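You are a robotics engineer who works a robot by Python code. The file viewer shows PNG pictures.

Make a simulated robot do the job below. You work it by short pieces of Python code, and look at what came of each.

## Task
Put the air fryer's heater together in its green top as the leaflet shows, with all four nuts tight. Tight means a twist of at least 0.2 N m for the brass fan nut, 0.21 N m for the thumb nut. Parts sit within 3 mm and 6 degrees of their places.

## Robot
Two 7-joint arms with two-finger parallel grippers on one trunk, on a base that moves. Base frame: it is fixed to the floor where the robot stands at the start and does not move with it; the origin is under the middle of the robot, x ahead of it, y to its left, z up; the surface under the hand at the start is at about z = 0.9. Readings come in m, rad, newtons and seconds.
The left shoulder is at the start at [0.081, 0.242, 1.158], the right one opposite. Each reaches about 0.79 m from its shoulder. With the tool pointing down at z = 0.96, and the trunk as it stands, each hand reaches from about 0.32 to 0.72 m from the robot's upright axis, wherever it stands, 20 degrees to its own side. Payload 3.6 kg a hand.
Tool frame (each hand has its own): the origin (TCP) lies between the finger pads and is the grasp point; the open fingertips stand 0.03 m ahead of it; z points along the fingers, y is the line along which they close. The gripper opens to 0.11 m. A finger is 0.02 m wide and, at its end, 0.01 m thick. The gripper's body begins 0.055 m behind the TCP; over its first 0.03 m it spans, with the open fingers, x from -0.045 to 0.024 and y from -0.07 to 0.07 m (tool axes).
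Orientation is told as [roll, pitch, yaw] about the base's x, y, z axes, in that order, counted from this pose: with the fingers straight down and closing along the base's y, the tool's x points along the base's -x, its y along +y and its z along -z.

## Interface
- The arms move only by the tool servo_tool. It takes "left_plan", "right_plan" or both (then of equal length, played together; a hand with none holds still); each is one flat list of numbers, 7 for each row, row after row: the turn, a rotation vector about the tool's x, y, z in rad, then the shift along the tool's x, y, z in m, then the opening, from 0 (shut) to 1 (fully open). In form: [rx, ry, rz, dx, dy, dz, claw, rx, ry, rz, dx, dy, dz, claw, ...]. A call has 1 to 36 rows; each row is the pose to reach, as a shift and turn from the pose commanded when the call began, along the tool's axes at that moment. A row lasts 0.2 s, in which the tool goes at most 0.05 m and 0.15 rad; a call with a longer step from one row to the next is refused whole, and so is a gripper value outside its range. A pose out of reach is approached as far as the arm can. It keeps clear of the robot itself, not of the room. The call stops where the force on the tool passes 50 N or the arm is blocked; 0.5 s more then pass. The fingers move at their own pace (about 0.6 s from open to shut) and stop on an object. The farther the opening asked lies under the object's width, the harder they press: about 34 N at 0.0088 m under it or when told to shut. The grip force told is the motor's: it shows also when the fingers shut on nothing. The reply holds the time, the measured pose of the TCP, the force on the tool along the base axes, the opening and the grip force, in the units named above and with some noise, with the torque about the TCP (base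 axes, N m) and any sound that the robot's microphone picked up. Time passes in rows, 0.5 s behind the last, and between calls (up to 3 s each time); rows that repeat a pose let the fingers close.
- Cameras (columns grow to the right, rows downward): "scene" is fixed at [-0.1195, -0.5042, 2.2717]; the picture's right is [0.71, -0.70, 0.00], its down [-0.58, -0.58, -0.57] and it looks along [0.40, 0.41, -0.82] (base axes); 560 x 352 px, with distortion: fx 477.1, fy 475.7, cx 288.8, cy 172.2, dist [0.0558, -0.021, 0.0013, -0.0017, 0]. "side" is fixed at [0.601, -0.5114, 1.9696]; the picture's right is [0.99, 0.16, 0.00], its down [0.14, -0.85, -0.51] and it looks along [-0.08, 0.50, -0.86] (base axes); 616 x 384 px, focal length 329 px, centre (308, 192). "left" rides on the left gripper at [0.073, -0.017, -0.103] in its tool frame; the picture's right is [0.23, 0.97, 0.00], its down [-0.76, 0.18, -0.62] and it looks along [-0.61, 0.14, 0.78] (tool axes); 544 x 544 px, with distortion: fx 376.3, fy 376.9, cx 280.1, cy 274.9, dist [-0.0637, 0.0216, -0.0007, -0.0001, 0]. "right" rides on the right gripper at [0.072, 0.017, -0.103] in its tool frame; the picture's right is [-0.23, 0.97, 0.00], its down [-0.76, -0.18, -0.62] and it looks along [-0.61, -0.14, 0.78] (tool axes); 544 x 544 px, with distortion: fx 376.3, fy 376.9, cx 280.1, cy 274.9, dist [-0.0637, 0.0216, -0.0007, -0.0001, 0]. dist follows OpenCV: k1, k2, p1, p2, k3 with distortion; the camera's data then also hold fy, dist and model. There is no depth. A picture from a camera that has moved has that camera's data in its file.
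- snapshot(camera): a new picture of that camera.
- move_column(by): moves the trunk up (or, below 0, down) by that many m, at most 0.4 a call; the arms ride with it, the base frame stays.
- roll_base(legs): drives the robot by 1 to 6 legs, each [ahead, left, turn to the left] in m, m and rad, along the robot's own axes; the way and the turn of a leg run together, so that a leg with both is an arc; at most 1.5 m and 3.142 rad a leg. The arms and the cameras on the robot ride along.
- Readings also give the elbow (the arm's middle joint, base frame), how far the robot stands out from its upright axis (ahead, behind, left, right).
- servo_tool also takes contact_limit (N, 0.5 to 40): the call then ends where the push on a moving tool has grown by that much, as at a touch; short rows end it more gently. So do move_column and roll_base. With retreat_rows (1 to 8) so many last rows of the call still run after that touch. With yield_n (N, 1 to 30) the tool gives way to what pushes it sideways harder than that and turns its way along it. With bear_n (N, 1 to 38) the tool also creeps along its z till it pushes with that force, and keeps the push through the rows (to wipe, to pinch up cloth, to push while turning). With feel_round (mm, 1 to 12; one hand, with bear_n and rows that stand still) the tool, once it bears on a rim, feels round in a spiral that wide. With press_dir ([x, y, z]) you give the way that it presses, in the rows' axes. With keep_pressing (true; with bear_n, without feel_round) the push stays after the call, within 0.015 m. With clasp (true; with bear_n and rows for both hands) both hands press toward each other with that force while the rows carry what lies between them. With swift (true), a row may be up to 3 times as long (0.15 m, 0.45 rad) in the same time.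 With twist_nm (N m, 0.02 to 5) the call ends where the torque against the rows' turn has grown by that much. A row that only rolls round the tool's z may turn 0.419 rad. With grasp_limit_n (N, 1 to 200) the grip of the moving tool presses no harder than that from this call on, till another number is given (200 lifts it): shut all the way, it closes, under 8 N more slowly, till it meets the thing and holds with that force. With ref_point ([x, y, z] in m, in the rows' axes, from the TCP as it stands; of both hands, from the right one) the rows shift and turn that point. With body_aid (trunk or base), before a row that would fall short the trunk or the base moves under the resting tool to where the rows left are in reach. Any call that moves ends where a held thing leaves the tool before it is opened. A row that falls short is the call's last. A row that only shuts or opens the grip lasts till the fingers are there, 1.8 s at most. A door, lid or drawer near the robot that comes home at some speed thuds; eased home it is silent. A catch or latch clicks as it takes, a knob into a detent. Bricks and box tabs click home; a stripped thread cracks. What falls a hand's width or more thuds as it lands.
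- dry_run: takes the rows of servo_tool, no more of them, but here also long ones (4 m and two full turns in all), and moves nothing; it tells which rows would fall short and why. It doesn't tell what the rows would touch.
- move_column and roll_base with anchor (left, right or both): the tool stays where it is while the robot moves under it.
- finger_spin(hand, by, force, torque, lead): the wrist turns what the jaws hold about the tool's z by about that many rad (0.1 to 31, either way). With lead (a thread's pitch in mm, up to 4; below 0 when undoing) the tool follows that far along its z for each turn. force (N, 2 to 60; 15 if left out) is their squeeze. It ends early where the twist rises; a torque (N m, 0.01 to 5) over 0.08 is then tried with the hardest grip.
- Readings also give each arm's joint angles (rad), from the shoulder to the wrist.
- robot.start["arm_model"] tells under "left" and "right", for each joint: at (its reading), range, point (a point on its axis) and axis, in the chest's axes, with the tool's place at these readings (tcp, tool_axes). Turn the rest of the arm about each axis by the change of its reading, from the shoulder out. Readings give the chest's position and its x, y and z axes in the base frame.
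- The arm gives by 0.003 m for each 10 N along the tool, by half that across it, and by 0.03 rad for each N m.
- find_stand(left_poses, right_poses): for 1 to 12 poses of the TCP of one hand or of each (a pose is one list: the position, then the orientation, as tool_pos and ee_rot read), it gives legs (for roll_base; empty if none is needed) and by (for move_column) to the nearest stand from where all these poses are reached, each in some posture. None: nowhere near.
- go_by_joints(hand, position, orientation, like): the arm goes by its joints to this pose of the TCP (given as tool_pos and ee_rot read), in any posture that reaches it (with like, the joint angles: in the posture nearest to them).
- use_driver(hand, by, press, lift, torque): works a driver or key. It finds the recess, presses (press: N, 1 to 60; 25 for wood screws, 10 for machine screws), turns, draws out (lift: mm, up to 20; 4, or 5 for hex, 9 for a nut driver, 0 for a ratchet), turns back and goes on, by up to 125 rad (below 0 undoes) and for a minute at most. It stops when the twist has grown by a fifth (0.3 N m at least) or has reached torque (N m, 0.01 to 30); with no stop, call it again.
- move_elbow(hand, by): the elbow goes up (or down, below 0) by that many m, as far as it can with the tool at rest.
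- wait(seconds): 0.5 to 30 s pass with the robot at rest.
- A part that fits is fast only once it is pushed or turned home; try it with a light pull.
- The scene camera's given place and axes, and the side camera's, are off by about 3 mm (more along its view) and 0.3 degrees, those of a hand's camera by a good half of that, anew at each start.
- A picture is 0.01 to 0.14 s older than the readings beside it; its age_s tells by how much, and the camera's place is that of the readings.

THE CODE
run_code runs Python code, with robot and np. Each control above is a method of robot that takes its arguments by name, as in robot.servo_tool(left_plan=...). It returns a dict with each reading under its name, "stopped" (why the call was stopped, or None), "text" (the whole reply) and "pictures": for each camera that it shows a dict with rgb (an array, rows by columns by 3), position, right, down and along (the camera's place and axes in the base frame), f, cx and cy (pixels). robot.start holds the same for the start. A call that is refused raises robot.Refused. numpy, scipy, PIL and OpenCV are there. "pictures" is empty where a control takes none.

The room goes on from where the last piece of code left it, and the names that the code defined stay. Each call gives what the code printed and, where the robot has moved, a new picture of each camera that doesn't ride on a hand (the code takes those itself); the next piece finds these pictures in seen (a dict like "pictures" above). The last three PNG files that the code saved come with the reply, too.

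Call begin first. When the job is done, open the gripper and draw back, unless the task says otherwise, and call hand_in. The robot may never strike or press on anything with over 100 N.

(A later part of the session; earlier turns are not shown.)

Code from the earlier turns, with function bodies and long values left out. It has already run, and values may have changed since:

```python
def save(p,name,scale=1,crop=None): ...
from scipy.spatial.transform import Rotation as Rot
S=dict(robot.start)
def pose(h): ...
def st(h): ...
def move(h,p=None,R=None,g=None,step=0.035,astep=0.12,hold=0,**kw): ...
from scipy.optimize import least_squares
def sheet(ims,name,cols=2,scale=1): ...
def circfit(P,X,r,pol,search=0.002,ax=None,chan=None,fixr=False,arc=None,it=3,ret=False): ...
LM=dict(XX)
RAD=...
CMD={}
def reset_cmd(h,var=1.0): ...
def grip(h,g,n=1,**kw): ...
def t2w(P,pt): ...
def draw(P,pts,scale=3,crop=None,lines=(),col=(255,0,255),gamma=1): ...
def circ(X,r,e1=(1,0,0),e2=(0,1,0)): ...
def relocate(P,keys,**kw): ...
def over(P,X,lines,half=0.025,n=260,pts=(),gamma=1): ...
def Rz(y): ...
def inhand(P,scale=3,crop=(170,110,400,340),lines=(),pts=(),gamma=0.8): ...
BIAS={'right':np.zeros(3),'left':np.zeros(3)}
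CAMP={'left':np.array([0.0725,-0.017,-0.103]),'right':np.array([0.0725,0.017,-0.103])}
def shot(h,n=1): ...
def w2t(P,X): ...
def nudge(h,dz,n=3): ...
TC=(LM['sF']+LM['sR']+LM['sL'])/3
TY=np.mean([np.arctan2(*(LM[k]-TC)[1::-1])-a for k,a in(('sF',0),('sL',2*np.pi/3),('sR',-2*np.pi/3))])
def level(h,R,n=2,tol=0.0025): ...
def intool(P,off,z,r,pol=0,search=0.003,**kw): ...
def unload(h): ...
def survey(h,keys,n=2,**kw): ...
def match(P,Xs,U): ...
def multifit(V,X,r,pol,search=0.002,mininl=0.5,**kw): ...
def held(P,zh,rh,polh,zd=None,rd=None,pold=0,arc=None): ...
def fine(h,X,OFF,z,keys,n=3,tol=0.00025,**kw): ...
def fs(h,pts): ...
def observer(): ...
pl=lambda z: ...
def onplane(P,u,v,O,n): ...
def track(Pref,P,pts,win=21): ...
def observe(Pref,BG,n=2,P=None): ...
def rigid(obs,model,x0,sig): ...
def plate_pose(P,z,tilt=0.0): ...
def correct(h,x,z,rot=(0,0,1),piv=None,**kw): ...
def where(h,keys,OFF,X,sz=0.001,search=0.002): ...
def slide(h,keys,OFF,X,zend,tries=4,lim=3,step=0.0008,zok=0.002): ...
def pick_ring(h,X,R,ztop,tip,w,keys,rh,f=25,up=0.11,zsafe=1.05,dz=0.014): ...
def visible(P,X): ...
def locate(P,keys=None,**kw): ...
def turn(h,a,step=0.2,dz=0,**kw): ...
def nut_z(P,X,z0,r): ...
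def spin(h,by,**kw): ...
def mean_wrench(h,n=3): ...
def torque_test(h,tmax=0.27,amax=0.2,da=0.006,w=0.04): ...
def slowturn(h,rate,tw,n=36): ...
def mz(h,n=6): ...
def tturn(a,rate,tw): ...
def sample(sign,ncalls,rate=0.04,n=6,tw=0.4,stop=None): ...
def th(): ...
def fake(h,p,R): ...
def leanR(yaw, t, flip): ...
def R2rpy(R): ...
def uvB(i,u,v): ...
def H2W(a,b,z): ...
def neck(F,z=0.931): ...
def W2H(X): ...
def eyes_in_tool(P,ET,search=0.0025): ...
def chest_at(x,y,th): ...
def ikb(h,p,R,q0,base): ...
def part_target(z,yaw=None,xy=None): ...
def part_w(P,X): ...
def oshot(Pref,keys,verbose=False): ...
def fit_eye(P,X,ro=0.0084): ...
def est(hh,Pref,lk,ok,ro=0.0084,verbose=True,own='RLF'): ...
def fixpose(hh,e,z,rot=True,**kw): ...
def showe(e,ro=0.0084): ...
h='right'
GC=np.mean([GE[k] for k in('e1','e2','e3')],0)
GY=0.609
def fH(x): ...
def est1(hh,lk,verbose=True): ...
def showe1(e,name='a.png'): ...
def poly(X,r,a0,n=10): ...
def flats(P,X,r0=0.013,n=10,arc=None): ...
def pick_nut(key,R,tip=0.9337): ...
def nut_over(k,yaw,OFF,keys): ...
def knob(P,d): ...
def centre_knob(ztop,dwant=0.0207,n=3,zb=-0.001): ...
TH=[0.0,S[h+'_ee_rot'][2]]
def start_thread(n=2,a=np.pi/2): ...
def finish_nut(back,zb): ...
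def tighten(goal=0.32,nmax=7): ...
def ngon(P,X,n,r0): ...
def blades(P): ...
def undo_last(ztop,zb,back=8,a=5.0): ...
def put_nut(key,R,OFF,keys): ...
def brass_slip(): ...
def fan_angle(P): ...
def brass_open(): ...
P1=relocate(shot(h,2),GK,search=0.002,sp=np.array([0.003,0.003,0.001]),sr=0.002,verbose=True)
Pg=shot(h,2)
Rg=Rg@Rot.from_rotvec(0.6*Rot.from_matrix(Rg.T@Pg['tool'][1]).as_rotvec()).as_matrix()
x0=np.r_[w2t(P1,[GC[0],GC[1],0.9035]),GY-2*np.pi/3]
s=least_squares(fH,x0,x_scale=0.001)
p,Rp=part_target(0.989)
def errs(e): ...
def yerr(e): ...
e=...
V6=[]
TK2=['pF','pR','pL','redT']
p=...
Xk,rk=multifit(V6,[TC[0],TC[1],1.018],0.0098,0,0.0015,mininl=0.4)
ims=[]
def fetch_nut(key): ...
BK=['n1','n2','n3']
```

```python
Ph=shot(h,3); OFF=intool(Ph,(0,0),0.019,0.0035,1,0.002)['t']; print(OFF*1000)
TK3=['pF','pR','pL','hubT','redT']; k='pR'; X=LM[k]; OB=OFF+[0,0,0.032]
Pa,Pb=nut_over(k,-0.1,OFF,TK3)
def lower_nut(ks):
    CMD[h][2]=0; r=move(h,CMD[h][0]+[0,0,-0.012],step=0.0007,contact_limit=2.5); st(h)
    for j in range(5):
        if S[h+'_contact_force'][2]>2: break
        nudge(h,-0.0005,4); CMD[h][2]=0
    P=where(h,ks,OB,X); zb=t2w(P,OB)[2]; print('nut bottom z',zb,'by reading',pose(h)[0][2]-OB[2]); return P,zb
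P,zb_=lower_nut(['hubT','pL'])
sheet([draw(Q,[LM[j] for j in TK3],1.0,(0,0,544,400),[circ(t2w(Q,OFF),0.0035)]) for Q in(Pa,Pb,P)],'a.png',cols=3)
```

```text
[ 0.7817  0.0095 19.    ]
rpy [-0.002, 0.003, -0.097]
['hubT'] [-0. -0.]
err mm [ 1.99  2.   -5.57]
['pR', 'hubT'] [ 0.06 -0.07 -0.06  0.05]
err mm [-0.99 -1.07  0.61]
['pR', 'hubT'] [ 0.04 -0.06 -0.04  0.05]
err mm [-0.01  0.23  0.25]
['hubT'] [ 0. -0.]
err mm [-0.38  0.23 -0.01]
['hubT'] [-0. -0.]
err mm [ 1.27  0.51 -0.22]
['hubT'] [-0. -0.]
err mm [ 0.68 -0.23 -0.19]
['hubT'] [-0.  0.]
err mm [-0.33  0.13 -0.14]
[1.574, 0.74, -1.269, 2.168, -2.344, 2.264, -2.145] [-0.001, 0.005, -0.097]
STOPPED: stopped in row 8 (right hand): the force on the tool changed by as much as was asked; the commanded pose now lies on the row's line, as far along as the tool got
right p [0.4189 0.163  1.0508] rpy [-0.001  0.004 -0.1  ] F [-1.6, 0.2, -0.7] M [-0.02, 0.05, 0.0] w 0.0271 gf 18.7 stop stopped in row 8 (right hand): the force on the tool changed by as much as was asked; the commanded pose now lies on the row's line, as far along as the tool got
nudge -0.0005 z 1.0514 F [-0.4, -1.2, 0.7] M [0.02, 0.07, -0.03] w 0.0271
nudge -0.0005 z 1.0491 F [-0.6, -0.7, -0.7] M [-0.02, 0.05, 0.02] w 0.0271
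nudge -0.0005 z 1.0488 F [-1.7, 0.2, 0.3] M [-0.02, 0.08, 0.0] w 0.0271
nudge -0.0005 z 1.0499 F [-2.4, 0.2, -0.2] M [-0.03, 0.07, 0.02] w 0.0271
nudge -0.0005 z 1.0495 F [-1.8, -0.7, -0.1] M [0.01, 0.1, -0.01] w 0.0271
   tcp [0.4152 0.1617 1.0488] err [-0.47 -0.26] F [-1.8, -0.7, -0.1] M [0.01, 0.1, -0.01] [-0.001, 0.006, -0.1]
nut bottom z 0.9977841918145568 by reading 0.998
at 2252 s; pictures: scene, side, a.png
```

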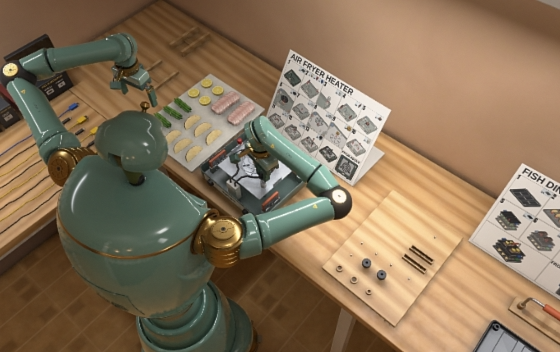

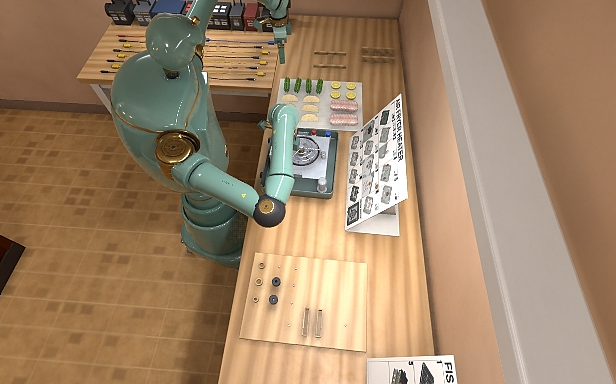

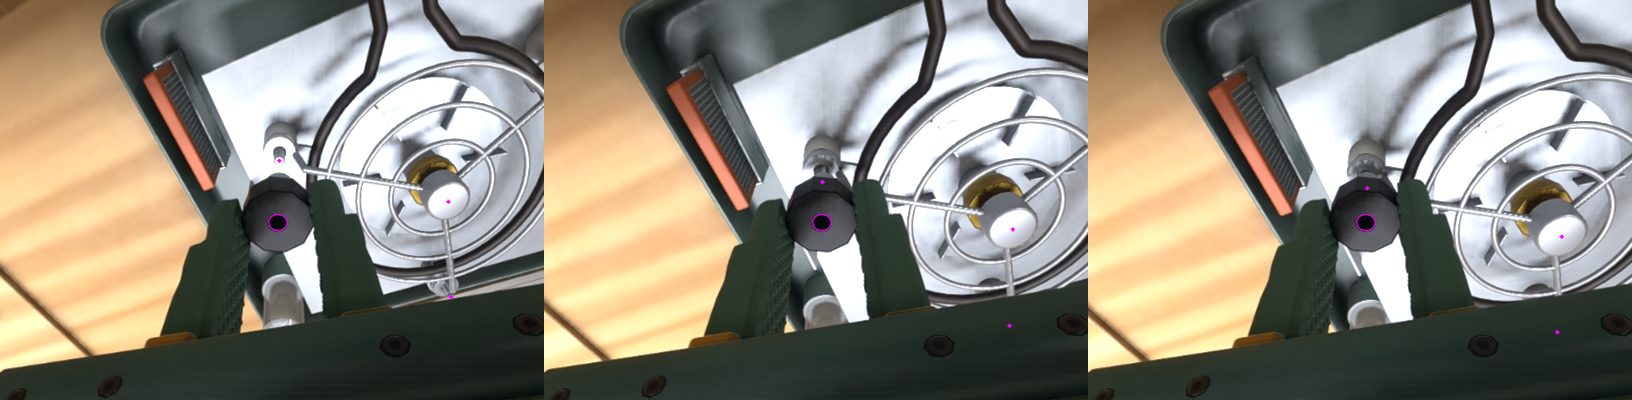

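```python
move(h,CMD[h][0]+[-0.0005,0,0],hold=3); st(h); CMD[h][2]=0
r=move(h,CMD[h][0]+[0,0,-0.007],step=0.0006,contact_limit=3); st(h)
for j in range(5):
    if S[h+'_contact_force'][2]>2: break
    nudge(h,-0.0005,4); CMD[h][2]=0
P=where(h,['hubT'],OB,X); print('nut bottom z',t2w(P,OB)[2],'by reading',pose(h)[0][2]-OB[2]); print(knob(P,0.019))
```

```text
right p [0.4179 0.1627 1.0489] rpy [-0.001  0.005 -0.099] F [-1.0, -0.9, 0.7] M [-0.01, 0.07, 0.03] w 0.0271 gf 18.9 stop None
STOPPED: stopped in row 6 (right hand): the force on the tool changed by as much as was asked; the commanded pose now lies on the row's line, as far along as the tool got
right p [0.4164 0.1636 1.0453] rpy [-0.003  0.005 -0.099] F [-2.1, -0.5, -2.6] M [-0.09, 0.03, -0.01] w 0.027 gf 18.8 stop stopped in row 6 (right hand): the force on the tool changed by as much as was asked; the commanded pose now lies on the row's line, as far along as the tool got
nudge -0.0005 z 1.0458 F [-1.2, -0.4, 1.4] M [-0.09, 0.08, 0.0] w 0.027
nudge -0.0005 z 1.0458 F [-1.9, -0.9, 1.9] M [-0.07, 0.08, 0.02] w 0.027
nudge -0.0005 z 1.0458 F [-1.3, -0.1, 5.0] M [-0.07, 0.05, 0.07] w 0.027
   tcp [0.4143 0.1612 1.046 ] err [-1.36 -0.88] F [-1.3, -0.1, 5.0] M [-0.07, 0.05, 0.07] [-0.003, 0.003, -0.099]
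nut bottom z 0.9950465594445655 by reading 0.9943
(array([ 0.0011, -0.0001,  0.019 ]), 0.01959709816195343, (0.19794937267752377, 0.013304882615127061, 0.673469387755102), 0.017732091681048168)
at 2257 s; pictures: scene, side
```

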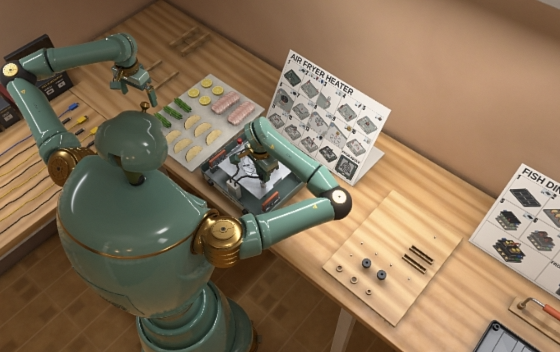

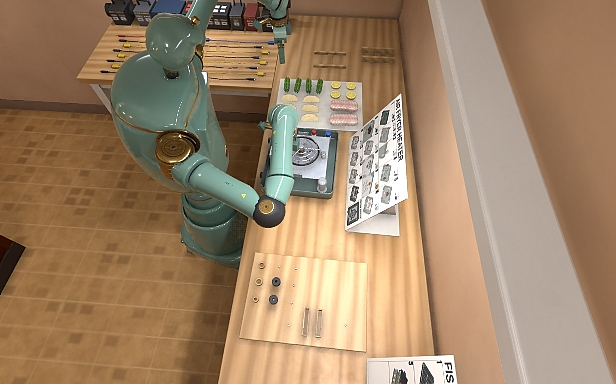

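```python
tot=start_thread(3,a=1.3)
grip(h,0.036/0.11,2); reset_cmd(h); move(h,CMD[h][0]+[0,0,0.0015])
r=turn(h,-6*np.pi/5,step=0.3); reset_cmd(h); level(h,Rz(S[h+'_ee_rot'][2])); print(S[h+'_joint angles'],S['right_elbow'])
P=centre_knob(1.0246,dwant=0.0212,zb=-0.001)
r=spin(h,20,force=15,lead=1.0,torque=0.3); print(S[h+'_joint angles'])
P=shot(h,2); zr=np.mean([P['read'][0][2],P['camtool'][2]])-0.001; print(zr,knob(P,zr-1.0215))
save(draw(P,[],1.5,(0,0,544,400),gamma=0.8),'a.png')
```

```text
right p [0.4164 0.1635 1.0453] rpy [-0.003  0.003 -0.099] F [-1.2, -0.6, 3.0] M [-0.08, 0.05, 0.05] w 0.027 gf 18.9 stop None
right p [0.4161 0.1617 1.0452] rpy [-0.001 -0.003 -1.401] F [-1.0, -1.4, 0.2] M [-0.03, 0.06, -0.03] w 0.027 gf 19.5 stop None
right p [0.4142 0.1634 1.0445] rpy [-0.001 -0.001 -2.706] F [-3.1, -0.9, 0.7] M [0.01, -0.02, 0.0] w 0.027 gf 18.7 stop None
right p [0.4156 0.1636 1.0443] rpy [0.    0.002 2.279] F [-0.7, -1.0, 4.9] M [-0.03, 0.03, 0.02] w 0.027 gf 18.9 stop None
[1.286, 0.639, -0.965, 2.182, -2.878, 2.773, 1.363]
unloaded [0.5, 1.9, 0.4] 1.0465
nudge 0.0005 z 1.0465 F [0.7, 2.0, -2.0] M [0.08, -0.05, -0.02] w 0.027
nudge 0.0005 z 1.0465 F [-1.3, -0.7, -1.7] M [0.01, 0.02, 0.01] w 0.027
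nudge 0.0005 z 1.0465 F [-1.3, -0.8, -4.2] M [0.07, 0.02, 0.03] w 0.027
holds
unloaded [-1.7, -1.4, -0.1] 1.0465
rpy [0.001, -0.001, -0.226]
[1.934, 0.764, -1.702, 2.183, -1.991, 1.812, -1.78] [0.4228, -0.1273, 1.2521]
knob [-1.08 -0.76 20.56] d read 20.33 d size 20.79 0.95 yaw err 0.023 [0.001, -0.001, -0.228]
knob [-1.29 -0.21 21.22] d read 21.04 d size 21.39 0.97 yaw err 0.026 [0.001, -0.001, -0.228]
knob [-0.19 -0.06 22.11] d read 22.19 d size 22.02 0.95 yaw err 0.028 [0.001, -0.001, -0.228]
knob [ 0.53  0.52 20.47] d read 20.39 d size 20.55 0.96 yaw err 0.027 [0.001, -0.001, -0.228]
spin: None ['left_mean force: [0.06, 0.15, -0.11]', 'right_mean force: [0.1, 0.27, -0.42]', 'fingers rolled: 20.001', 'strokes: 7']
right p [0.4157 0.1639 1.0431] rpy [0.003 0.013 1.747] F [0.2, 0.7, 0.0] M [-0.01, 0.02, 0.0] w 0.0418 gf 0.0 stop None
[1.573, 0.738, -1.302, 2.176, -2.347, 2.239, 2.318]
1.042422656063333 (array([-0.0004, -0.0003,  0.0209]), 0.02172667225365095, (0.27915446732368393, 0.013283813972021226, 0.7422680412371134), -0.10247495299086751)
at 2338 s; pictures: scene, side, a.png
```

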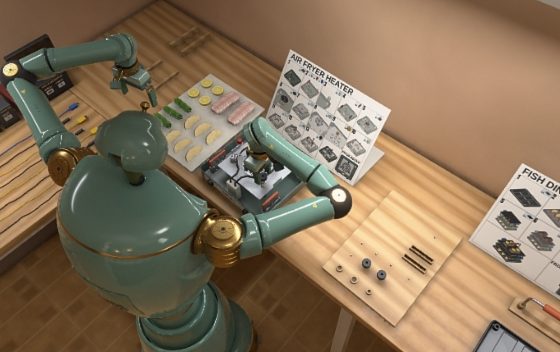

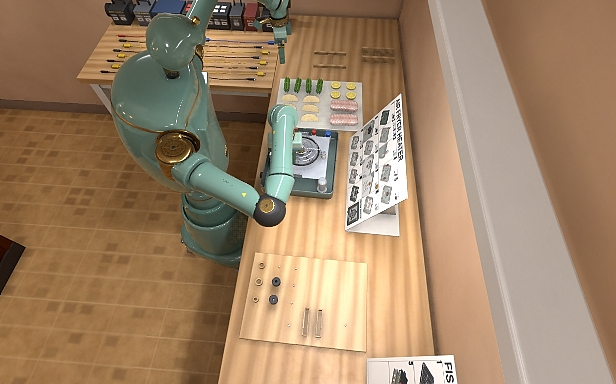

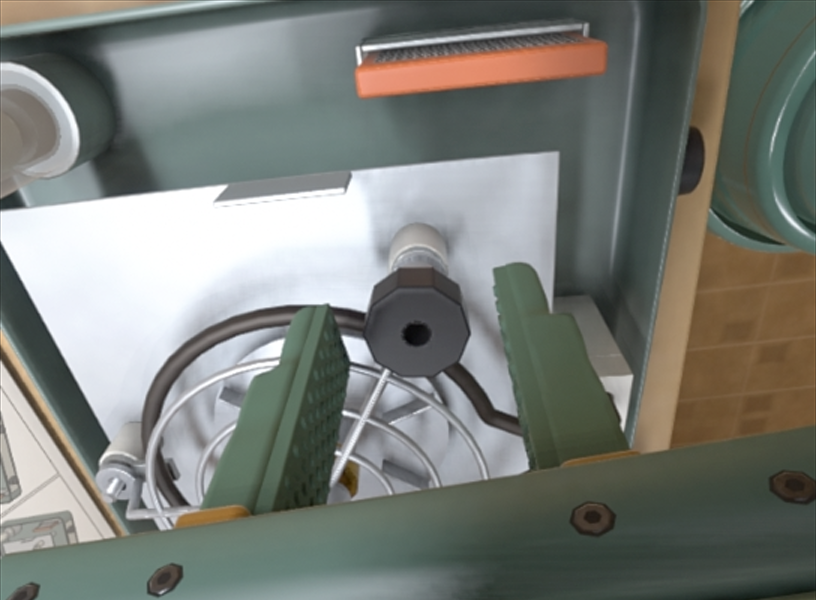

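```python
def kn(d=0.0212):
    P=shot(h,2); t,d2,fl,ye=knob(P,d); print('   th %.3f knob %.3f lag %.3f fit %.2f'%(th(),fl[0],ye,fl[2]),np.round(t*1000,1)); return fl[0]
def seat_nut(back,zb,nmax=16):
    move(h,CMD[h][0]+[0,0,0.0005]); r=turn(h,-back*np.pi/5,step=0.3); reset_cmd(h); level(h,Rz(S[h+'_ee_rot'][2])); print(S[h+'_joint angles'])
    P=centre_knob(1.0215,dwant=0.0212,zb=zb)
    grip(h,0,1,grasp_limit_n=12); grip(h,0,3,grasp_limit_n=200); st(h); reset_cmd(h)
    TH[0]=0.0; TH[1]=S[h+'_ee_rot'][2]; kn()
    for j in range(nmax):
        o=sample(1,1,rate=0.2,n=6,tw=0.27)
        if j%2 or o[-1][3]: kn()
        if o[-1][3] or o[-1][1]>0.3 or S[h+'_joint angles'][6]>2.5: break
    st(h)
def hold_test():
    a0=kn(); o=sample(1,2,rate=0.035,n=6,tw=0.55)
    if not o[-1][3] and o[-1][1]<0.33: o=sample(1,1,rate=0.035,n=6,tw=0.3)
    m=mz(h,6); a1=kn(); print('held %.2f, knob moved %.3f'%(m,(a0-a1+np.pi/10)%(np.pi/5)-np.pi/10)); return m
seat_nut(7,-0.001)
m=hold_test()
```

```text
rpy [0.007, 0.001, -0.131]
[2.025, 0.757, -1.81, 2.187, -1.911, 1.703, -1.843]
knob [-0.96 -0.34 21.98] d read 21.73 d size 22.23 0.82 yaw err -0.092 [0.004, 0.0, -0.13]
knob [-0.36 -0.9  21.47] d read 21.47 d size 19.85 0.69 yaw err -0.016 [0.003, 0.001, -0.038]
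knob [ 0.46  0.46 20.39] d read 20.39 d size 18.57 0.57 yaw err -0.006 [0.003, 0.001, -0.038]
knob [ 0.04 -0.57 21.19] d read 21.19 d size 19.98 0.68 yaw err -0.02 [0.003, 0.001, -0.038]
right p [0.4151 0.163  1.0429] rpy [ 0.001  0.003 -0.037] F [-1.8, -1.0, 0.7] M [0.03, 0.02, -0.01] w 0.0263 gf 34.2 stop None
   th 0.000 knob 0.269 lag 0.007 fit 0.78 [ 0.  -0.2 21.2]
[(0.237, 0.07, 1.5, '')]
[(0.485, 0.04, 1.6, '')]
   th 0.485 knob 0.368 lag 0.053 fit 0.43 [ 0.  -0.1 21.2]
[(0.717, 0.09, 1.4, '')]
[(0.958, 0.12, 1.4, '')]
   th 0.958 knob 0.567 lag 0.009 fit 0.74 [ 0.  -0.1 21.2]
[(1.197, 0.08, 1.4, '')]
[(1.433, 0.14, 1.4, '')]
   th 1.433 knob 0.129 lag -0.030 fit 0.47 [ 0.1 -0.  21.2]
[(1.676, 0.11, 1.5, '')]
[(1.917, 0.12, 1.6, '')]
   th 1.917 knob 0.241 lag 0.004 fit 0.60 [-0.1 -0.2 21.2]
[(2.156, 0.13, 1.5, '')]
[(2.399, 0.19, 1.5, '')]
   th 2.399 knob 0.397 lag -0.005 fit 0.91 [-0.1 -0.2 21.2]
[(2.632, 0.16, 1.4, '')]
[(2.872, 0.23, 1.5, '')]
   th 2.872 knob 0.552 lag -0.006 fit 0.94 [-0.  -0.2 21.2]
[(3.112, 0.26, 1.5, '')]
[(3.35, 0.36, 1.5, '')]
   th 3.350 knob 0.115 lag -0.046 fit 0.89 [-0.5 -0.1 21.2]
right p [0.4148 0.162  1.0429] rpy [0.001 0.    2.896] F [-1.8, -0.1, -0.7] M [0.1, 0.07, 0.36] w 0.0263 gf 34.0 stop None
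   th 3.350 knob 0.115 lag -0.046 fit 0.88 [-0.5 -0.1 21.2]
[(3.394, 0.21, 1.2, ''), (3.435, 0.18, 1.3, '')]
[(3.474, 0.29, 1.3, '')]
   Mz mean 0.247 [0.24, 0.26, 0.26, 0.25, 0.24, 0.23] yaw 2.771 w 0.0264 F [1.0, -2.4, -0.5]
   th 3.475 knob 0.127 lag -0.184 fit 0.80 [-1.3 -0.1 21.2]
held 0.25, knob moved -0.012
at 2377 s; pictures: scene, side
```

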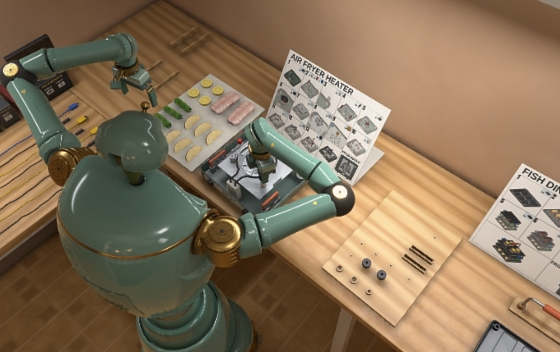

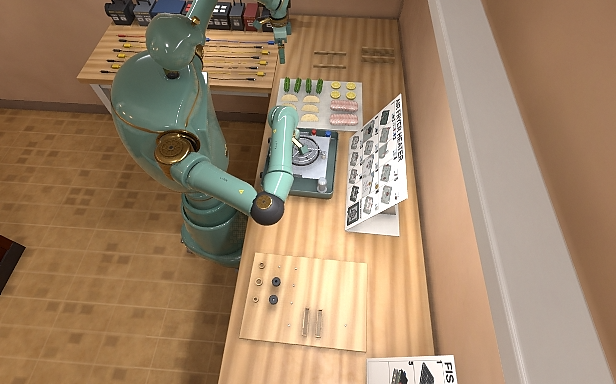

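```python
def prove(goal=0.34,nmax=10):
    a0=kn()
    for j in range(nmax):
        o=sample(1,1,rate=0.035,n=6,tw=0.5)
        if o[-1][1]>=goal or S[h+'_joint angles'][6]>2.8: break
    m=mz(h,6); a1=kn(); print('held %.2f, knob moved %.3f'%(m,(a0-a1+np.pi/10)%(np.pi/5)-np.pi/10)); return m
m=prove()
```

```text
th 3.475 knob 0.129 lag -0.186 fit 0.80 [-1.2 -0.1 21.2]
[(3.513, 0.36, 1.3, '')]
   Mz mean 0.313 [0.32, 0.33, 0.32, 0.28, 0.28, 0.35] yaw 2.729 w 0.0264 F [-1.3, -0.6, 0.0]
   th 3.517 knob 0.143 lag -0.241 fit 0.79 [-1.  -0.1 21.2]
held 0.31, knob moved -0.014
at 2381 s; pictures: scene, side
```

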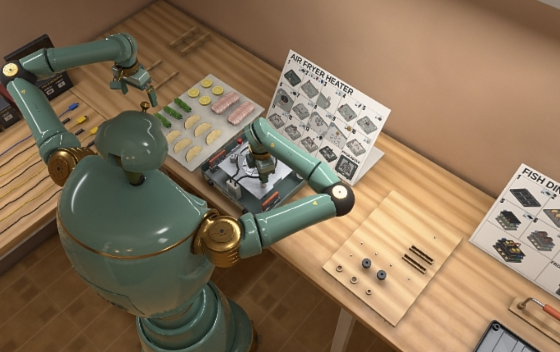

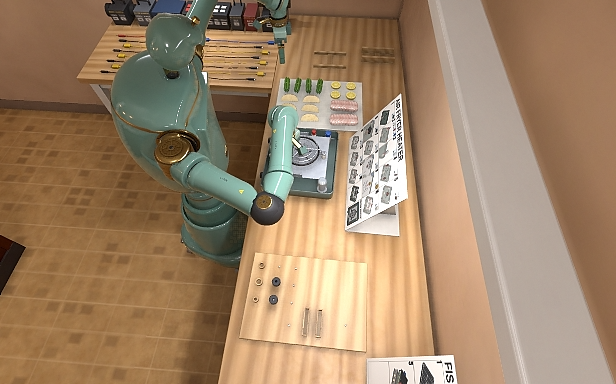

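```python
m=prove(0.40,3)
grip(h,0.04/0.11,2); reset_cmd(h); KA={'pR':kn()}
move(h,CMD[h][0]+[0,0,0.02],step=0.005,contact_limit=4); move(h,[*CMD[h][0][:2],1.11]); move(h,None,Rz(-2.3))
OFF=fetch_nut('n2')
```

```text
th 3.517 knob 0.146 lag -0.244 fit 0.80 [-1.1 -0.1 21.2]
[(3.561, 0.48, 1.5, '')]
   Mz mean 0.382 [0.38, 0.36, 0.41, 0.39, 0.38, 0.37] yaw 2.682 w 0.0265 F [1.2, -2.9, -0.8]
   th 3.564 knob 0.126 lag -0.270 fit 0.84 [-1.2 -0.1 21.2]
held 0.38, knob moved 0.019
   th 3.571 knob 0.122 lag -0.273 fit 0.80 [-1.2  0.5 21.2]
['n2', 'n3'] [-0.23 -0.04  0.3   0.05]
true-cmd [[0.7, -1.27, 0.99]]
[ 0.4592 -0.2449  0.9431] (0.40915519468450284, 0.01329365033314665, 1.0)
-1.1616411321103937
rpy [0.004, -0.007, -1.155]
true-cmd [[0.94, -0.56, 0.61]]
down [ 0.19 -0.3  20.7 ] 0.7916666666666666 z read 0.9637
right p [ 0.4583 -0.2439  0.9631] rpy [ 0.002 -0.003 -1.158] F [0.1, 0.3, 0.2] M [0.0, 0.01, 0.01] w 0.0269 gf 19.2 stop None
right p [ 0.4586 -0.2443  0.9845] rpy [ 0.004 -0.003 -1.158] F [-1.0, -0.3, -0.1] M [0.01, 0.02, 0.0] w 0.0269 gf 19.1 stop None
held [-0.29  0.12 20.7 ] 0.8333333333333334 at y=0 [-0.82  0.   21.59]
(array([-0.0003,  0.0001,  0.0207]), 0.02078885667536512, (0.4114004973954755, 0.013360402902316585, 0.7319587628865979), 0.0013928716414636777)
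at 2406 s; pictures: scene, side, a.png
```

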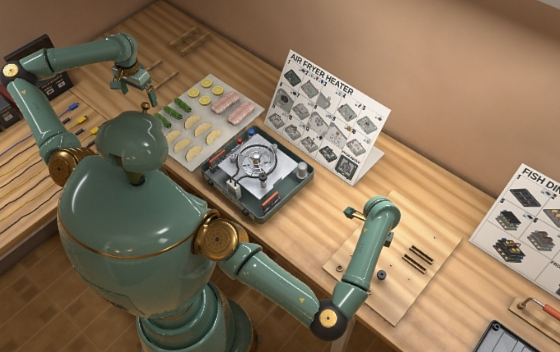

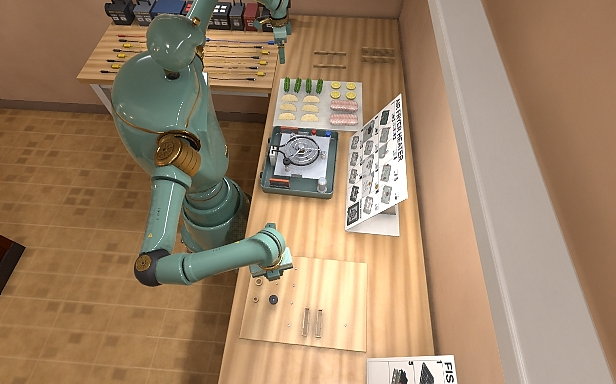

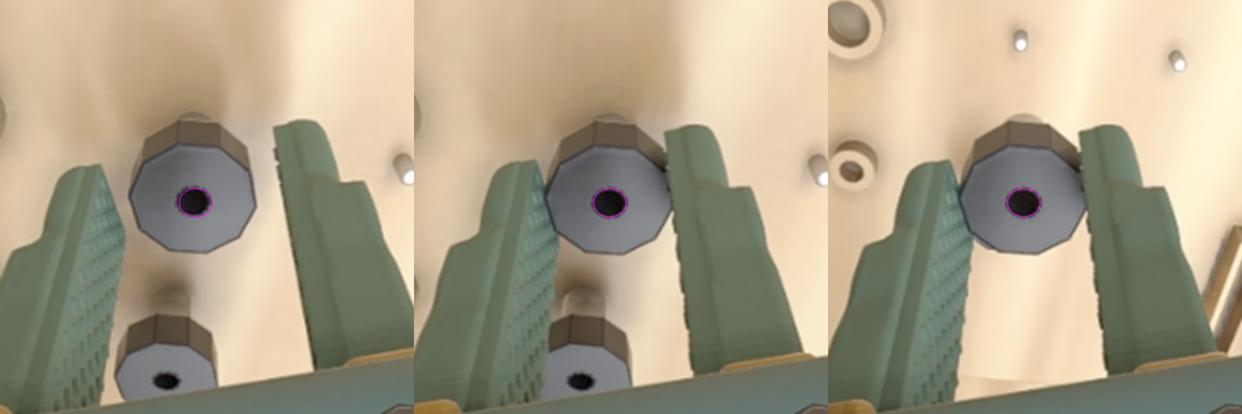

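```python
LM['nR']=np.r_[LM['pR'][:2],1.0211]; RAD['nR']=(0.0035,1)
TK3=['pF','pL','nR','redT']; k='pL'; X=LM[k]; OB=OFF+[0,0,0.032]
Pa,Pb=nut_over(k,0.0,OFF,TK3)
def lower_nut(ks):
    for i in range(3):
        CMD[h][2]=0; zb=pose(h)[0][2]-OB[2]
        r=move(h,CMD[h][0]+[0,0,0.9915-zb],step=0.0007,contact_limit=2.5); st(h)
        zb=pose(h)[0][2]-OB[2]; F=np.array(S[h+'_contact_force'])
        if zb<0.9962 or F[2]>1.8: break
        move(h,CMD[h][0]+[F[0]*0.0002,F[1]*0.0002,0],hold=2)
    for j in range(5):
        if S[h+'_contact_force'][2]>2: break
        nudge(h,-0.0005,4); CMD[h][2]=0
    P=where(h,ks,OB,X); zb=t2w(P,OB)[2]; print('nut bottom z',zb,'by reading',pose(h)[0][2]-OB[2]); return P,zb
P,zb_=lower_nut(['nR','redT'])
sheet([draw(Q,[LM[j] for j in TK3],1.0,(0,0,544,400),[circ(t2w(Q,OFF),0.0035)]) for Q in(Pa,Pb,P)],'a.png',cols=3)
```

```text
rpy [-0.001, -0.003, -0.002]
['pL', 'nR', 'redT'] [-0.1   0.28 -0.01 -0.06  0.15 -0.3 ]
err mm [ 2.63  0.59 -4.17]
['pL', 'nR', 'redT'] [-0.1   0.18  0.02 -0.03  0.11 -0.24]
err mm [-0.69  0.03  1.09]
['pL', 'nR', 'redT'] [-0.06  0.28 -0.04 -0.05  0.14 -0.29]
err mm [-0.23  0.57 -0.44]
['redT'] [ 0. -0.]
err mm [ 0.52 -0.49 -0.49]
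['redT'] [-0.  0.]
err mm [-0.64  0.1  -0.07]
['redT'] [-0. -0.]
err mm [0.78 0.11 0.05]
['redT'] [-0.  0.]
err mm [-0.66  0.33 -0.06]
[1.726, 0.279, -1.449, 1.785, -2.238, 2.093, -2.047] [-0.001, -0.001, -0.002]
STOPPED: stopped in row 15 (right hand): the force on the tool changed by as much as was asked; the commanded pose now lies on the row's line, as far along as the tool got
right p [0.4099 0.3105 1.0463] rpy [-0.001 -0.001  0.   ] F [-0.4, 2.4, 0.9] M [0.05, 0.05, 0.01] w 0.0269 gf 18.8 stop stopped in row 15 (right hand): the force on the tool changed by as much as was asked; the commanded pose now lies on the row's line, as far along as the tool got
nudge -0.0005 z 1.0453 F [-0.1, 3.4, 0.9] M [0.02, 0.01, 0.03] w 0.0269
nudge -0.0005 z 1.0453 F [-1.1, 2.5, 1.0] M [0.05, 0.0, 0.04] w 0.0269
nudge -0.0005 z 1.0453 F [-1.4, 2.2, 1.7] M [0.05, 0.02, 0.01] w 0.0269
nudge -0.0005 z 1.0453 F [-0.5, 0.6, 4.7] M [0.01, 0.0, 0.01] w 0.0269
   tcp [0.4081 0.3096 1.046 ] err [-0.04  0.34] F [-0.5, 0.6, 4.7] M [0.01, 0.0, 0.01] [-0.001, -0.003, -0.002]
nut bottom z 0.9933470893843774 by reading 0.9935999999999998
at 2425 s; pictures: scene, side, a.png
```

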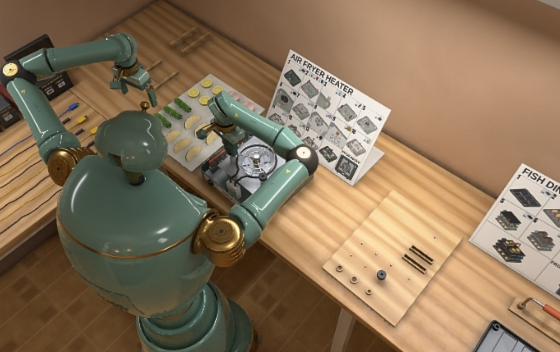

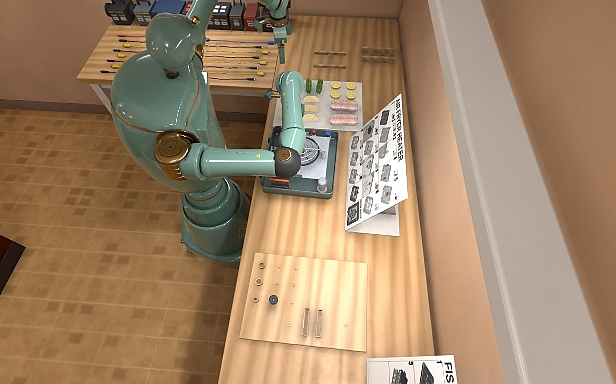

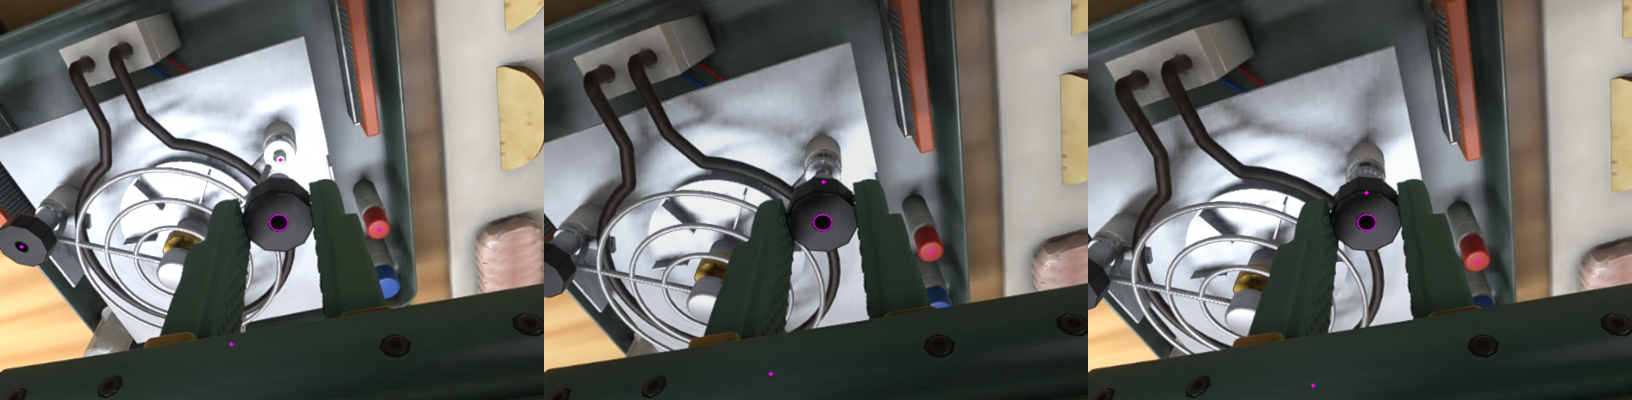

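```python
tot=start_thread(3,a=1.3)
grip(h,0.036/0.11,2); reset_cmd(h); move(h,CMD[h][0]+[0,0,0.0003])
r=turn(h,-6*np.pi/5,step=0.3); reset_cmd(h); level(h,Rz(S[h+'_ee_rot'][2])); print(S[h+'_joint angles'],S['right_elbow'])
P=centre_knob(1.0246,dwant=0.0212,zb=-0.001)
r=spin(h,20,force=15,lead=1.0,torque=0.3); print(S[h+'_joint angles'])
P=shot(h,2); zr=np.mean([P['read'][0][2],P['camtool'][2]])-0.001; print(zr,knob(P,zr-1.0215))
back=int(np.floor((S[h+'_joint angles'][6]+2.1)/(np.pi/5))); print(back)
seat_nut(back,-0.001,nmax=18)
save(draw(shot(h),[],1.5,(0,0,544,400),gamma=0.8),'a.png')
```

```text
right p [0.4099 0.3105 1.0463] rpy [-0.001 -0.003 -0.002] F [1.2, 0.9, 4.3] M [0.03, 0.01, 0.0] w 0.0269 gf 19.5 stop None
right p [0.4098 0.3104 1.0461] rpy [ 0.    -0.003 -1.309] F [-0.2, -1.1, 3.3] M [-0.05, 0.13, 0.03] w 0.0269 gf 19.0 stop None
right p [0.4098 0.3105 1.0459] rpy [ 0.    -0.003 -2.604] F [-3.2, 0.5, 2.1] M [0.03, 0.0, 0.04] w 0.0269 gf 19.2 stop None
right p [0.4099 0.3091 1.0467] rpy [ 0.001 -0.001  2.384] F [-0.5, 2.4, 2.7] M [-0.01, 0.03, 0.01] w 0.0269 gf 19.1 stop None
[1.417, 0.202, -1.131, 1.789, -2.88, 2.639, 1.438]
unloaded [-0.8, 2.8, -0.6] 1.0484
nudge 0.0005 z 1.0484 F [-0.8, 2.7, -2.0] M [0.12, 0.12, -0.01] w 0.0269
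nudge 0.0005 z 1.0484 F [-2.7, 2.9, -2.7] M [0.14, 0.09, -0.06] w 0.0269
nudge 0.0005 z 1.0484 F [-1.7, 3.8, -2.9] M [0.13, 0.07, -0.06] w 0.0269
nudge 0.0005 z 1.0484 F [-1.9, 3.0, -6.4] M [0.11, 0.07, -0.04] w 0.0264
holds
unloaded [-1.3, 3.0, -0.6] 1.0484
rpy [0.001, -0.003, -0.131]
[1.939, 0.278, -1.712, 1.791, -1.909, 1.747, -1.766] [0.4434, 0.024, 1.2661]
knob [-0.32  0.08 21.96] d read 21.85 d size 22.07 0.86 yaw err -0.006 [0.001, -0.003, -0.131]
spin: None ['left_mean force: [0.01, 0.09, -0.08]', 'right_mean force: [-0.58, -0.2, -0.32]', 'fingers rolled: 20.001', 'strokes: 7']
right p [0.4091 0.3103 1.046 ] rpy [-0.008  0.005  1.854] F [-0.6, -1.1, 0.6] M [0.01, -0.01, -0.01] w 0.0423 gf 0.1 stop None
[1.791, 0.283, -1.546, 1.794, -2.129, 1.958, 2.459]
1.045128301352778 (array([-0.0006,  0.    ,  0.0236]), 0.022549630225408443, (0.2778457222077717, 0.013484869577449456, 0.7551020408163265), 0.005085044185631382)
7
rpy [-0.002, 0.007, -0.035]
[2.065, 0.251, -1.859, 1.787, -1.721, 1.573, -1.827]
knob [-0.81  0.54 23.76] d read 23.76 d size 23.54 0.69 yaw err -0.003 [-0.002, 0.007, -0.035]
knob [ 0.03  0.12 21.83] d read 21.31 d size 22.34 0.71 yaw err -0.004 [-0.005, 0.006, -0.037]
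right p [0.4111 0.3093 1.0437] rpy [ 0.001  0.002 -0.036] F [0.8, 2.0, 1.6] M [0.01, -0.02, 0.0] w 0.0264 gf 33.4 stop None
   th 0.000 knob 0.283 lag -0.005 fit 0.60 [ 0.5 -0.  21.2]
[(0.235, 0.02, 2.0, '')]
[(0.48, 0.12, 1.7, '')]
   th 0.480 knob 0.423 lag 0.004 fit 0.55 [ 0.4 -0.  21.2]
[(0.715, 0.1, 1.4, '')]
[(0.951, 0.16, 1.5, '')]
   th 0.951 knob 0.572 lag 0.012 fit 0.51 [ 0.4  0.  21.2]
[(1.194, 0.1, 1.5, '')]
[(1.427, 0.12, 1.4, '')]
   th 1.427 knob 0.118 lag -0.010 fit 0.48 [ 0.5  0.1 21.2]
[(1.669, 0.13, 1.4, '')]
[(1.912, 0.16, 1.4, '')]
   th 1.912 knob 0.281 lag -0.030 fit 0.68 [ 0.2 -0.1 21.2]
[(2.146, 0.17, 1.4, '')]
[(2.388, 0.19, 1.4, '')]
   th 2.388 knob 0.452 lag -0.049 fit 0.77 [-0.  -0.  21.2]
[(2.623, 0.23, 1.4, '')]
[(2.868, 0.27, 1.4, '')]
   th 2.868 knob 0.018 lag -0.095 fit 0.87 [ 0.3  0.  21.2]
[(3.108, 0.26, 1.5, '')]
[(3.346, 0.3, 1.8, '')]
   th 3.346 knob 0.355 lag -0.281 fit 0.76 [-1.3  0.  21.2]
[(3.584, 0.43, 1.5, '')]
right p [0.4121 0.3097 1.0443] rpy [0.004 0.    2.663] F [0.0, -3.5, 0.0] M [-0.03, -0.05, 0.43] w 0.0265 gf 32.7 stop None
at 2534 s; pictures: scene, side, a.png
```

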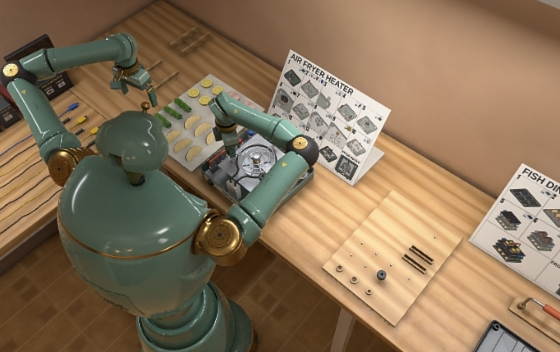

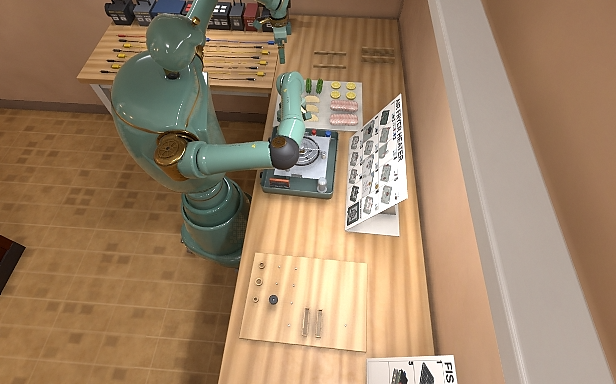

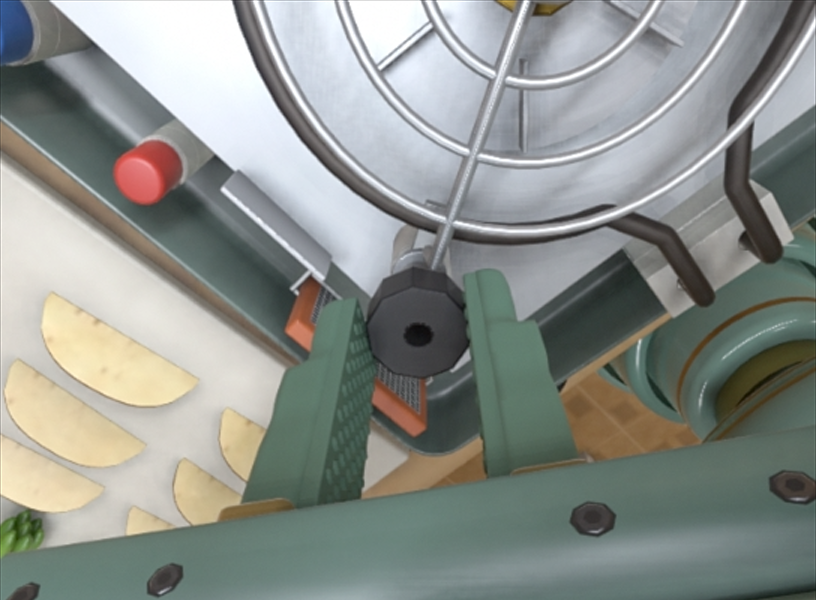

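```python
a0=kn(); m=mz(h,5)
m=prove(0.38,8)
grip(h,0.04/0.11,2); reset_cmd(h); KA['pL']=kn()
```

```text
th 3.584 knob 0.350 lag 0.113 fit 0.66 [-0.9  0.  21.2]
   Mz mean 0.404 [0.42, 0.44, 0.37, 0.38, 0.41] yaw 2.659 w 0.0265 F [-0.4, -3.0, 0.1]
   th 3.588 knob 0.352 lag 0.107 fit 0.65 [-0.8  0.  21.2]
[(3.629, 0.37, 1.3, '')]
[(3.669, 0.41, 1.5, '')]
   Mz mean 0.377 [0.43, 0.38, 0.37, 0.38, 0.37, 0.33] yaw 2.575 w 0.0264 F [0.1, -3.5, 0.7]
   th 3.672 knob 0.356 lag 0.020 fit 0.71 [-1.2 -0.  21.2]
held 0.38, knob moved -0.004
   th 3.682 knob 0.342 lag 0.025 fit 0.69 [-0.3  0.4 21.2]
at 2544 s; pictures: scene, side
```

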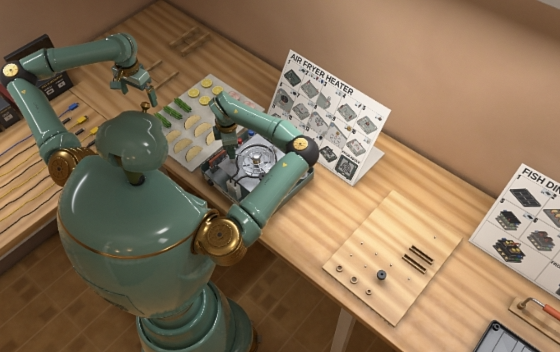

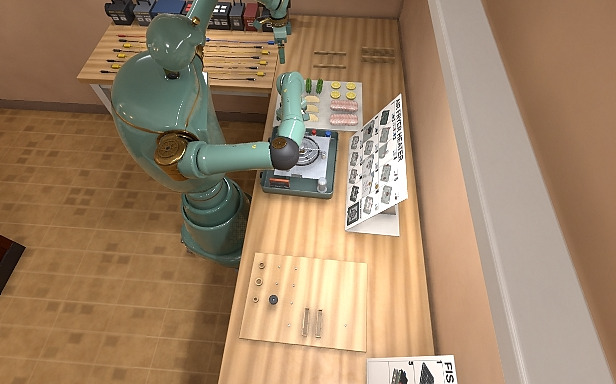

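```python
move(h,CMD[h][0]+[0,0,0.02],step=0.005,contact_limit=4); move(h,[*CMD[h][0][:2],1.11]); move(h,None,Rz(-2.3))
BK=['n3','q1','q2']; OFF=fetch_nut('n3')
Ph=shot(h,3); t,d2,fl,ye=knob(Ph,0.0207); cam=CAMP[h]; dy=(cam+(t-cam)*(0-cam[1])/(t[1]-cam[1]))[2]
d=np.mean([0.0207,d2 if fl[2]>0.7 else 0.0207,dy]); OFF=intool(Ph,(0,0),d,0.0035,1,0.002)['t']; print(d2,dy,OFF*1000)
LM['nL']=np.r_[LM['pL'][:2],1.0211]
TK3=['pF','nR','nL','hubT']; k='pF'; X=LM[k]; OB=OFF+[0,0,0.032]
Pa,Pb=nut_over(k,-1.1,OFF,TK3)
P,zb_=lower_nut(['nR','hubT'])
sheet([draw(Q,[LM[j] for j in TK3],1.0,(0,0,544,400),[circ(t2w(Q,OFF),0.0035)]) for Q in(Pa,Pb,P)],'b.png',cols=3)
```

```text
['n3', 'q2'] [ 0.04  0.08 -0.04 -0.07]
true-cmd [[0.97, -1.26, 1.41]]
[ 0.4623 -0.2999  0.9431] (0.38278350675615525, 0.013343578383150378, 0.9897959183673469)
-1.1880128200387414
rpy [0.008, -0.003, -1.184]
true-cmd [[0.65, 0.13, 1.36]]
down [-0.09  0.84 20.7 ] 0.8472222222222222 z read 0.9637
down [-0.17  0.41 20.7 ] 0.8194444444444444 z read 0.9632
right p [ 0.4612 -0.3005  0.9631] rpy [ 0.004 -0.002 -1.189] F [-0.7, -0.5, -1.0] M [0.03, -0.02, 0.0] w 0.0268 gf 19.5 stop None
right p [ 0.4609 -0.2994  0.9835] rpy [ 0.004 -0.003 -1.189] F [0.2, 0.2, 0.4] M [0.0, 0.01, -0.05] w 0.0268 gf 19.0 stop None
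held [-0.04 -0.02 20.7 ] 0.8888888888888888 at y=0 [ 0.03  0.   20.58]
(array([-0.    , -0.    ,  0.0207]), 0.019786102865481575, (0.3743083389933571, 0.013469512928608034, 0.8163265306122449), 0.006921745632526954)
0.019702814549590858 0.020666057018740414 [ 0.1461  0.0426 20.3563]
rpy [0.004, 0.0, -1.094]
['pF', 'nR', 'hubT'] [ 0.04  0.53  0.99  0.02 -0.53 -0.47]
err mm [ 1.72 -0.79 -5.07]
['pF', 'nR', 'hubT'] [ 0.04  0.48  0.88  0.03 -0.55 -0.47]
err mm [-0.51  0.18  0.08]
['pF', 'nR', 'hubT'] [ 0.05  0.57  0.81  0.02 -0.65 -0.46]
err mm [ 0.35  0.06 -0.01]
['hubT'] [-0. -0.]
err mm [ 0.42 -0.03  0.1 ]
['hubT'] [-0. -0.]
err mm [ 0.22 -0.18 -0.01]
[1.695, 0.463, -1.407, 1.522, -2.332, 2.14, -1.433] [0.004, 0.0, -1.094]
STOPPED: stopped in row 14 (right hand): the force on the tool changed by as much as was asked; the commanded pose now lies on the row's line, as far along as the tool got
right p [0.5402 0.2399 1.0458] rpy [ 0.007  0.001 -1.093] F [0.2, 2.3, -1.3] M [0.05, -0.03, 0.01] w 0.0268 gf 19.4 stop stopped in row 14 (right hand): the force on the tool changed by as much as was asked; the commanded pose now lies on the row's line, as far along as the tool got
nudge -0.0005 z 1.0456 F [0.5, 2.1, 1.6] M [0.01, -0.01, 0.03] w 0.0268
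nudge -0.0005 z 1.0456 F [1.9, 1.2, 2.0] M [0.03, -0.02, 0.0] w 0.0268
nudge -0.0005 z 1.0455 F [1.3, 1.2, 2.8] M [0.1, -0.09, 0.02] w 0.0268
   tcp [0.5391 0.2411 1.0458] err [-0.2  0.4] F [1.3, 1.2, 2.8] M [0.1, -0.09, 0.02] [0.002, 0.0, -1.092]
nut bottom z 0.9934753780359828 by reading 0.9933437094772231
at 2582 s; pictures: scene, side, a.png, b.png
```

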